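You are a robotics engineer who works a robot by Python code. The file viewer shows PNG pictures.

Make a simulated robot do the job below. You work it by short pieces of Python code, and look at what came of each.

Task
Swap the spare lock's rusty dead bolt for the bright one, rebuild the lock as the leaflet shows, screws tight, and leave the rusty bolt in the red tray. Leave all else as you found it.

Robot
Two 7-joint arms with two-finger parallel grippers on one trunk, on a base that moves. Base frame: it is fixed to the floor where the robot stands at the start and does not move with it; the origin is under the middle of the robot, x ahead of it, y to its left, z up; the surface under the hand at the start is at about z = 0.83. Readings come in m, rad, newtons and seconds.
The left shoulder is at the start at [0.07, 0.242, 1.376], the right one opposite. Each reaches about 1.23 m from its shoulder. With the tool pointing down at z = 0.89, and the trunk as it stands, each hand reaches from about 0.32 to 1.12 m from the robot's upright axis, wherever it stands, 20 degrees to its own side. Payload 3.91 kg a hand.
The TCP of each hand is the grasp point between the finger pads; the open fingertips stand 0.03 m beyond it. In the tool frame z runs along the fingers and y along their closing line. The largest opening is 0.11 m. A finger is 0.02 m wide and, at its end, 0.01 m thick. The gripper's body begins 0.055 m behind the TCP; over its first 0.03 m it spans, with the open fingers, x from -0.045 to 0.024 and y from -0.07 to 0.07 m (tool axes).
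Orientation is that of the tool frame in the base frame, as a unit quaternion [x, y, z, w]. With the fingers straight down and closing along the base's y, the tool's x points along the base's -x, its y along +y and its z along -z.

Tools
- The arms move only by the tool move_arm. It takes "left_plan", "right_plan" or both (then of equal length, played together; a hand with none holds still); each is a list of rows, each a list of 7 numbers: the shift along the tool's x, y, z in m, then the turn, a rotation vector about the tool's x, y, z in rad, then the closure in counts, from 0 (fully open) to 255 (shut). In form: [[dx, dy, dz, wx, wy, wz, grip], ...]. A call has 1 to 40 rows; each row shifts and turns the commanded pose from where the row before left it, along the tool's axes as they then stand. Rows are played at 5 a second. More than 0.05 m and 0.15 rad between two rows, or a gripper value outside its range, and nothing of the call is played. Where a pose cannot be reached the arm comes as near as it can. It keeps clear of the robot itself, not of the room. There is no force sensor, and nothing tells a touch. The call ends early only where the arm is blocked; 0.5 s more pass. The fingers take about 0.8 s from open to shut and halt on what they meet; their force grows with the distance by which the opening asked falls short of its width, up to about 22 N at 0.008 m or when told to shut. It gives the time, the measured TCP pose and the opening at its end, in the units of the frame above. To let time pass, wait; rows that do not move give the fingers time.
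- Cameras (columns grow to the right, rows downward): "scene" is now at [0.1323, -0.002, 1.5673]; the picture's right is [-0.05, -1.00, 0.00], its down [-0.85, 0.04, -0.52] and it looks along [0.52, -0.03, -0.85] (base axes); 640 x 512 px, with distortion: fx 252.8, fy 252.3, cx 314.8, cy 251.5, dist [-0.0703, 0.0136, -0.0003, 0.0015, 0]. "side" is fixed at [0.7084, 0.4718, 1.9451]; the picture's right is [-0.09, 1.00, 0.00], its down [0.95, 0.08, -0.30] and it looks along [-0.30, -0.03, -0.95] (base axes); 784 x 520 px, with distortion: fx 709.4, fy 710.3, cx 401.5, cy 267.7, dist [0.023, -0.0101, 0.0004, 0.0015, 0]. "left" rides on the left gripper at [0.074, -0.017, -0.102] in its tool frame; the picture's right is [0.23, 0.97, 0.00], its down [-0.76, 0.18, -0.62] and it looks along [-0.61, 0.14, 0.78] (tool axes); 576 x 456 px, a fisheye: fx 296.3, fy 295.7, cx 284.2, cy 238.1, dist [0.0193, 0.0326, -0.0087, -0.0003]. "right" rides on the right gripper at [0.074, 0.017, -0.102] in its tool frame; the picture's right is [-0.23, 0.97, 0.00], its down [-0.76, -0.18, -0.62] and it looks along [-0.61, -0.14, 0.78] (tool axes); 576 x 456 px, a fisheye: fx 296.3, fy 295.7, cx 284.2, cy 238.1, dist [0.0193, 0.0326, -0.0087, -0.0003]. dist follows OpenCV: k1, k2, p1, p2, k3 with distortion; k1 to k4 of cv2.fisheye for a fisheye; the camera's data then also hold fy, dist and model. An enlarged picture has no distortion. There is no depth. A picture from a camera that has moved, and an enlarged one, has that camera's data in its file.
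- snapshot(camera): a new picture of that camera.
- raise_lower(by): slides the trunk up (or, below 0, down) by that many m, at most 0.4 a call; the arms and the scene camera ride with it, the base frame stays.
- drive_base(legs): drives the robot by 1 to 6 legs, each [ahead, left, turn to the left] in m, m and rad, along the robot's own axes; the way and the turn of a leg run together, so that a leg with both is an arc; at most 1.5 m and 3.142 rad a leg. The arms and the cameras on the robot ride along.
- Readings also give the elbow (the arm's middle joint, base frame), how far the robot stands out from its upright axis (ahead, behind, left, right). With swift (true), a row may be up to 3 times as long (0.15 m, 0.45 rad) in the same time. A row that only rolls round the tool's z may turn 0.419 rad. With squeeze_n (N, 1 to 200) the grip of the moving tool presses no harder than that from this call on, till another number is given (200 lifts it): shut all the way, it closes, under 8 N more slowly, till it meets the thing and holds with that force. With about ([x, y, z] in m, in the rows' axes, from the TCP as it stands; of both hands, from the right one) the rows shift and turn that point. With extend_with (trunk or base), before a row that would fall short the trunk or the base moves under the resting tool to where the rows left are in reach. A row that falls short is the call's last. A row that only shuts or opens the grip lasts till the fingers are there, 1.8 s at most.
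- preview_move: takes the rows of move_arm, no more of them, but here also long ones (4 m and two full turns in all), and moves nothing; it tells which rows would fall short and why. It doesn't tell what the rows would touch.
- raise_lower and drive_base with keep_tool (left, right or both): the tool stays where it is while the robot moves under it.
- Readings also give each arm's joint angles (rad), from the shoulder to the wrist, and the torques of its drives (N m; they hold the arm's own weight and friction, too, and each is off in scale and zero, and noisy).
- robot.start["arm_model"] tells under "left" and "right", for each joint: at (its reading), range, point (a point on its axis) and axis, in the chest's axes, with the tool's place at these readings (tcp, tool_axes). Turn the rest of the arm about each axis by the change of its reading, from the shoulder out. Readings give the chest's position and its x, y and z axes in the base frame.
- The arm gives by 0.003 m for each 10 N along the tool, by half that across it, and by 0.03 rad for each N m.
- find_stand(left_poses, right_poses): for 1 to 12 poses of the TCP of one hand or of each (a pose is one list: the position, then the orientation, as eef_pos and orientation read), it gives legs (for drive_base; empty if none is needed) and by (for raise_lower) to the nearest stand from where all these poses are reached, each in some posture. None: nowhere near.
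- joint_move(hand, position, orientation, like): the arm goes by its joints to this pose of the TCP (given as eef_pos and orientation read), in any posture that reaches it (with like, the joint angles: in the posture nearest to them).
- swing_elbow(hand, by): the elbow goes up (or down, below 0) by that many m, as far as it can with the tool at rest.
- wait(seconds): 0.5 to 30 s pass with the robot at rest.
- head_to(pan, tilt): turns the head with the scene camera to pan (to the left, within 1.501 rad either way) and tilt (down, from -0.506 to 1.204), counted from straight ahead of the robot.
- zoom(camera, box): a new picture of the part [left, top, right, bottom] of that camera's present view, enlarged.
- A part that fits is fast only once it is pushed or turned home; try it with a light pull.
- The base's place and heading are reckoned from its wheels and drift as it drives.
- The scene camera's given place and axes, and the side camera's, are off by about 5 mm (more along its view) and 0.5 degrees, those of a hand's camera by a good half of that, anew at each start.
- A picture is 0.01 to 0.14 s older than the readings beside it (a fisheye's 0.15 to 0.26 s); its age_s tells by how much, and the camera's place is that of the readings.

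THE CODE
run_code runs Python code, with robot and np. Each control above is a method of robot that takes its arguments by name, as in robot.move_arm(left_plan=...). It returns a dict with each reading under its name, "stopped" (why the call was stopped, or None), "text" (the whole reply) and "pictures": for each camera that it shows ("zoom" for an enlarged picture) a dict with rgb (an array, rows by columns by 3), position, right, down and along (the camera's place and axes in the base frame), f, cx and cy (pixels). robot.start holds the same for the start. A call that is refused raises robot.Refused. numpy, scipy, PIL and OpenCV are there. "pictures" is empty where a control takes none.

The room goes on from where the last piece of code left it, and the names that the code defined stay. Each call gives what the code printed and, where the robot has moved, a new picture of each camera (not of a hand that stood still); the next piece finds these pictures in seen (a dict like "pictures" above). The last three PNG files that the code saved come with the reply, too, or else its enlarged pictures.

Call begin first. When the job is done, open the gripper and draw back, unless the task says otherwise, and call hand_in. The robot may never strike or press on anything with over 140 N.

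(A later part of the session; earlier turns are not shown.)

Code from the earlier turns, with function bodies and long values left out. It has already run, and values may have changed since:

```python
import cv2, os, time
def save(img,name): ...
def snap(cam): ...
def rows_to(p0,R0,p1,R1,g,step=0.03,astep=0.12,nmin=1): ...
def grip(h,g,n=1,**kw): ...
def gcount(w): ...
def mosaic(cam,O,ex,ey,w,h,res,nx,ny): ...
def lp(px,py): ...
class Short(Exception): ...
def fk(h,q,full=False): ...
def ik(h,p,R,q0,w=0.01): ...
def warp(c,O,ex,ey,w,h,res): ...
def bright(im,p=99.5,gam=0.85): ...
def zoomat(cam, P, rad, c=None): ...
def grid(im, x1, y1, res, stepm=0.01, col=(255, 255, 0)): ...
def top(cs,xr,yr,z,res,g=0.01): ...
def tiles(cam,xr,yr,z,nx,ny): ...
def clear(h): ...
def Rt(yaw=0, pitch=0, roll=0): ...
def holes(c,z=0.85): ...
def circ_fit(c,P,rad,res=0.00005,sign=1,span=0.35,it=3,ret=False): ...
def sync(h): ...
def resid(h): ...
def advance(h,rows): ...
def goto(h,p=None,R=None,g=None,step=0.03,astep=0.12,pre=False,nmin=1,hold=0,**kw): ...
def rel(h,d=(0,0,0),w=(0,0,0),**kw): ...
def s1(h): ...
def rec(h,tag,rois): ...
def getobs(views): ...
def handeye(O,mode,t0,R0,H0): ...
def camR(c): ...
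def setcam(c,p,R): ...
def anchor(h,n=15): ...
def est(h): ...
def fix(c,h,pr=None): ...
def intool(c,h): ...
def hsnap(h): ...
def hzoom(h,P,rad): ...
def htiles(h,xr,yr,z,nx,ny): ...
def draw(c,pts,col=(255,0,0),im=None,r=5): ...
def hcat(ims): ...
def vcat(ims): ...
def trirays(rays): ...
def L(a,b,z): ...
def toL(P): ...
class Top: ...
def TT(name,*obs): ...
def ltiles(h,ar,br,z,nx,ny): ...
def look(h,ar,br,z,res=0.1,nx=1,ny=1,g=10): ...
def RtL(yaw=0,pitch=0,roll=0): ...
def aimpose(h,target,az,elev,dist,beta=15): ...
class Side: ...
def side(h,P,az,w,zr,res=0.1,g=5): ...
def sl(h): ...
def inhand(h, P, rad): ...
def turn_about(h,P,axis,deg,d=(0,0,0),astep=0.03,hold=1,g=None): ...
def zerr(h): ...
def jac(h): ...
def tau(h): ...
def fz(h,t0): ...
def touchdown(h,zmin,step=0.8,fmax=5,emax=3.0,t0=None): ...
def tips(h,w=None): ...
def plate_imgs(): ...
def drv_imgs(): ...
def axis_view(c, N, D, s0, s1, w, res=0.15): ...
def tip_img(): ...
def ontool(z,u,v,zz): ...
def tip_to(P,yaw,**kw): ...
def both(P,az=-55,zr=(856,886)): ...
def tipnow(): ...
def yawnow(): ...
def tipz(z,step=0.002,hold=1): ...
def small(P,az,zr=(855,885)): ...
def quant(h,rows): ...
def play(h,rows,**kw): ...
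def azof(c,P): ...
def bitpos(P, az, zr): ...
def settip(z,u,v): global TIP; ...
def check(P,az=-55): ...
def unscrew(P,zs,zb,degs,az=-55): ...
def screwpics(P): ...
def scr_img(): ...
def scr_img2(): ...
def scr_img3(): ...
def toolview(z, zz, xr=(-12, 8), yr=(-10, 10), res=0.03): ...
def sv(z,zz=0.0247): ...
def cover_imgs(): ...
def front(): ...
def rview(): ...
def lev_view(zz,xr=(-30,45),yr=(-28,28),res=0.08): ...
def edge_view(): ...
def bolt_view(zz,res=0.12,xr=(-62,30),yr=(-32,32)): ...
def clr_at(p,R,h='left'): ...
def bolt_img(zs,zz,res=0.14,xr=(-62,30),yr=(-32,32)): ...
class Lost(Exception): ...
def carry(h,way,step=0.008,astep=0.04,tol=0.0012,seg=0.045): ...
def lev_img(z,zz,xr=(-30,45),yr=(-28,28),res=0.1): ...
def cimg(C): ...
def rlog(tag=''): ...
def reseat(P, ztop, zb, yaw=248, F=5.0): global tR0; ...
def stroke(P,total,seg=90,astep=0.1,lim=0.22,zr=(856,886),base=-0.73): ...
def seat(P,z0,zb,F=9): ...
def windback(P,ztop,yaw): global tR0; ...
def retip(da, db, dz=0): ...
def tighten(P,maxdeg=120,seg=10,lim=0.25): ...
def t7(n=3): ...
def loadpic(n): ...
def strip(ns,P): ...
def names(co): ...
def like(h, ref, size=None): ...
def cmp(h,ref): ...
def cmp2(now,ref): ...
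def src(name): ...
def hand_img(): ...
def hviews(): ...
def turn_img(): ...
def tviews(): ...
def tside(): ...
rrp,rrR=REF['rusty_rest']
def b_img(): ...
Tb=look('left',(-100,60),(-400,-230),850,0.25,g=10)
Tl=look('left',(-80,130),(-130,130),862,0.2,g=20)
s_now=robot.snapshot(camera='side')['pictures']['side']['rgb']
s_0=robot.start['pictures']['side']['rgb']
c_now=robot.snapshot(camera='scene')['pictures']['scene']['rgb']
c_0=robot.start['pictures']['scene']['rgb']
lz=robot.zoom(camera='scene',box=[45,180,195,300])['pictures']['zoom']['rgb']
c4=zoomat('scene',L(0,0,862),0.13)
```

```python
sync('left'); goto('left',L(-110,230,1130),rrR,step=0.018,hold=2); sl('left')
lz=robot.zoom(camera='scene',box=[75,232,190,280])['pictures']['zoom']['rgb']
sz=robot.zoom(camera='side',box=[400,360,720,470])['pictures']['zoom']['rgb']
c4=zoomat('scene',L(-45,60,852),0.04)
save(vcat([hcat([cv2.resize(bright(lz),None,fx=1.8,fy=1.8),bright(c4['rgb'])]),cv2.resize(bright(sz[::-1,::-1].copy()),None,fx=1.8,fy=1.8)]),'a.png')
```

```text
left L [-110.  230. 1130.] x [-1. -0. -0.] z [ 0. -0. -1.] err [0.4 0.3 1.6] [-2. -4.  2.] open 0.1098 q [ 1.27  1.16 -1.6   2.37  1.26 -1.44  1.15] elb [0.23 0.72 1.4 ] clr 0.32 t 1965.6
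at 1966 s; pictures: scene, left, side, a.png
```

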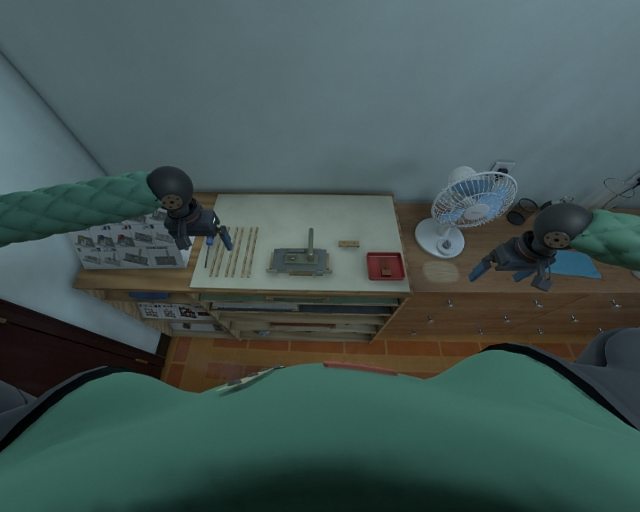

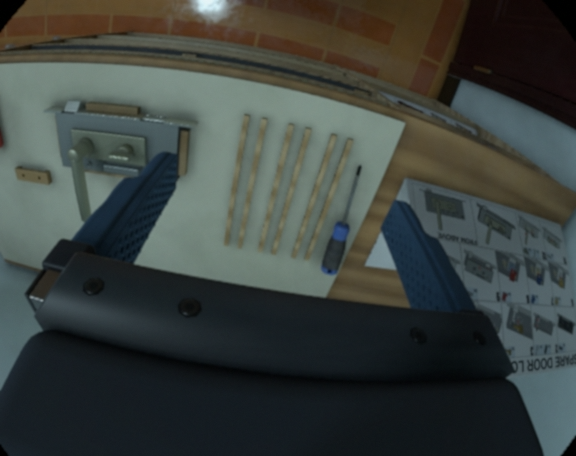

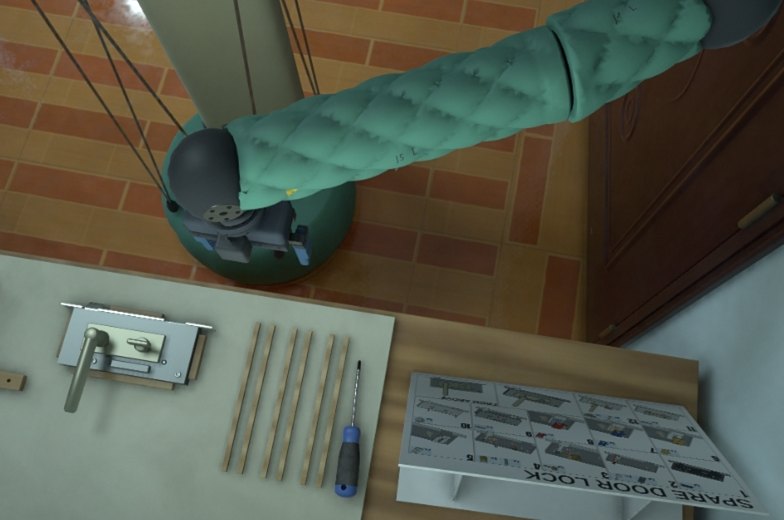

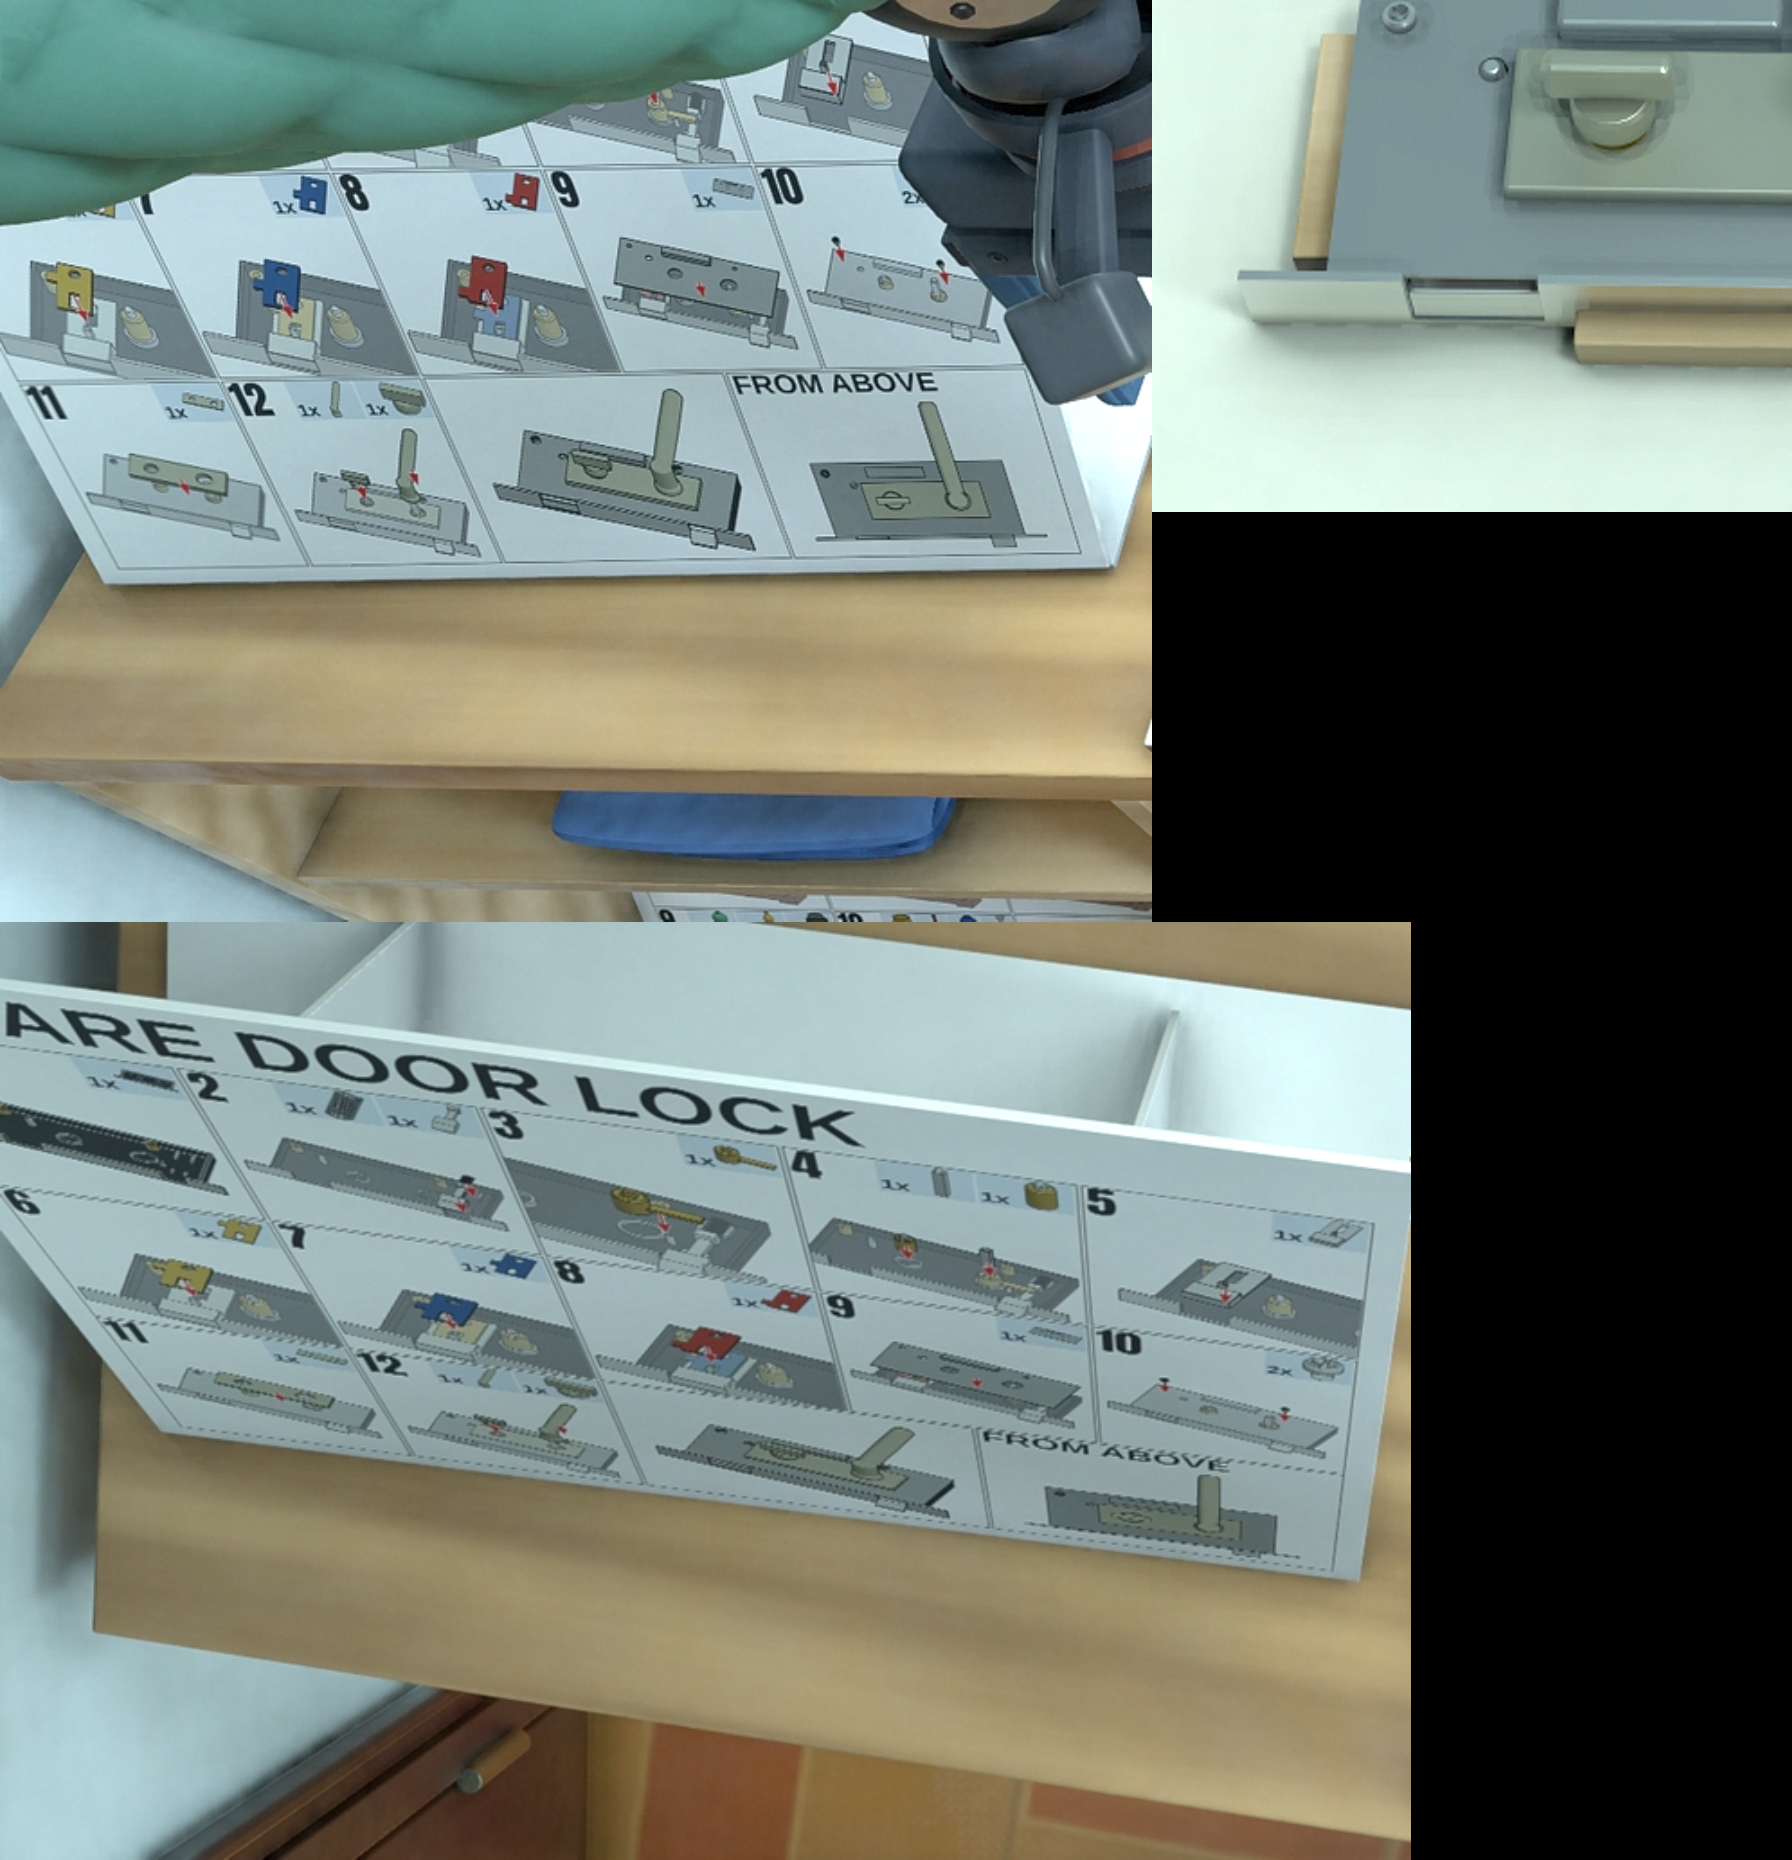

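Request:
hand_in()

```text
Handed in.
```

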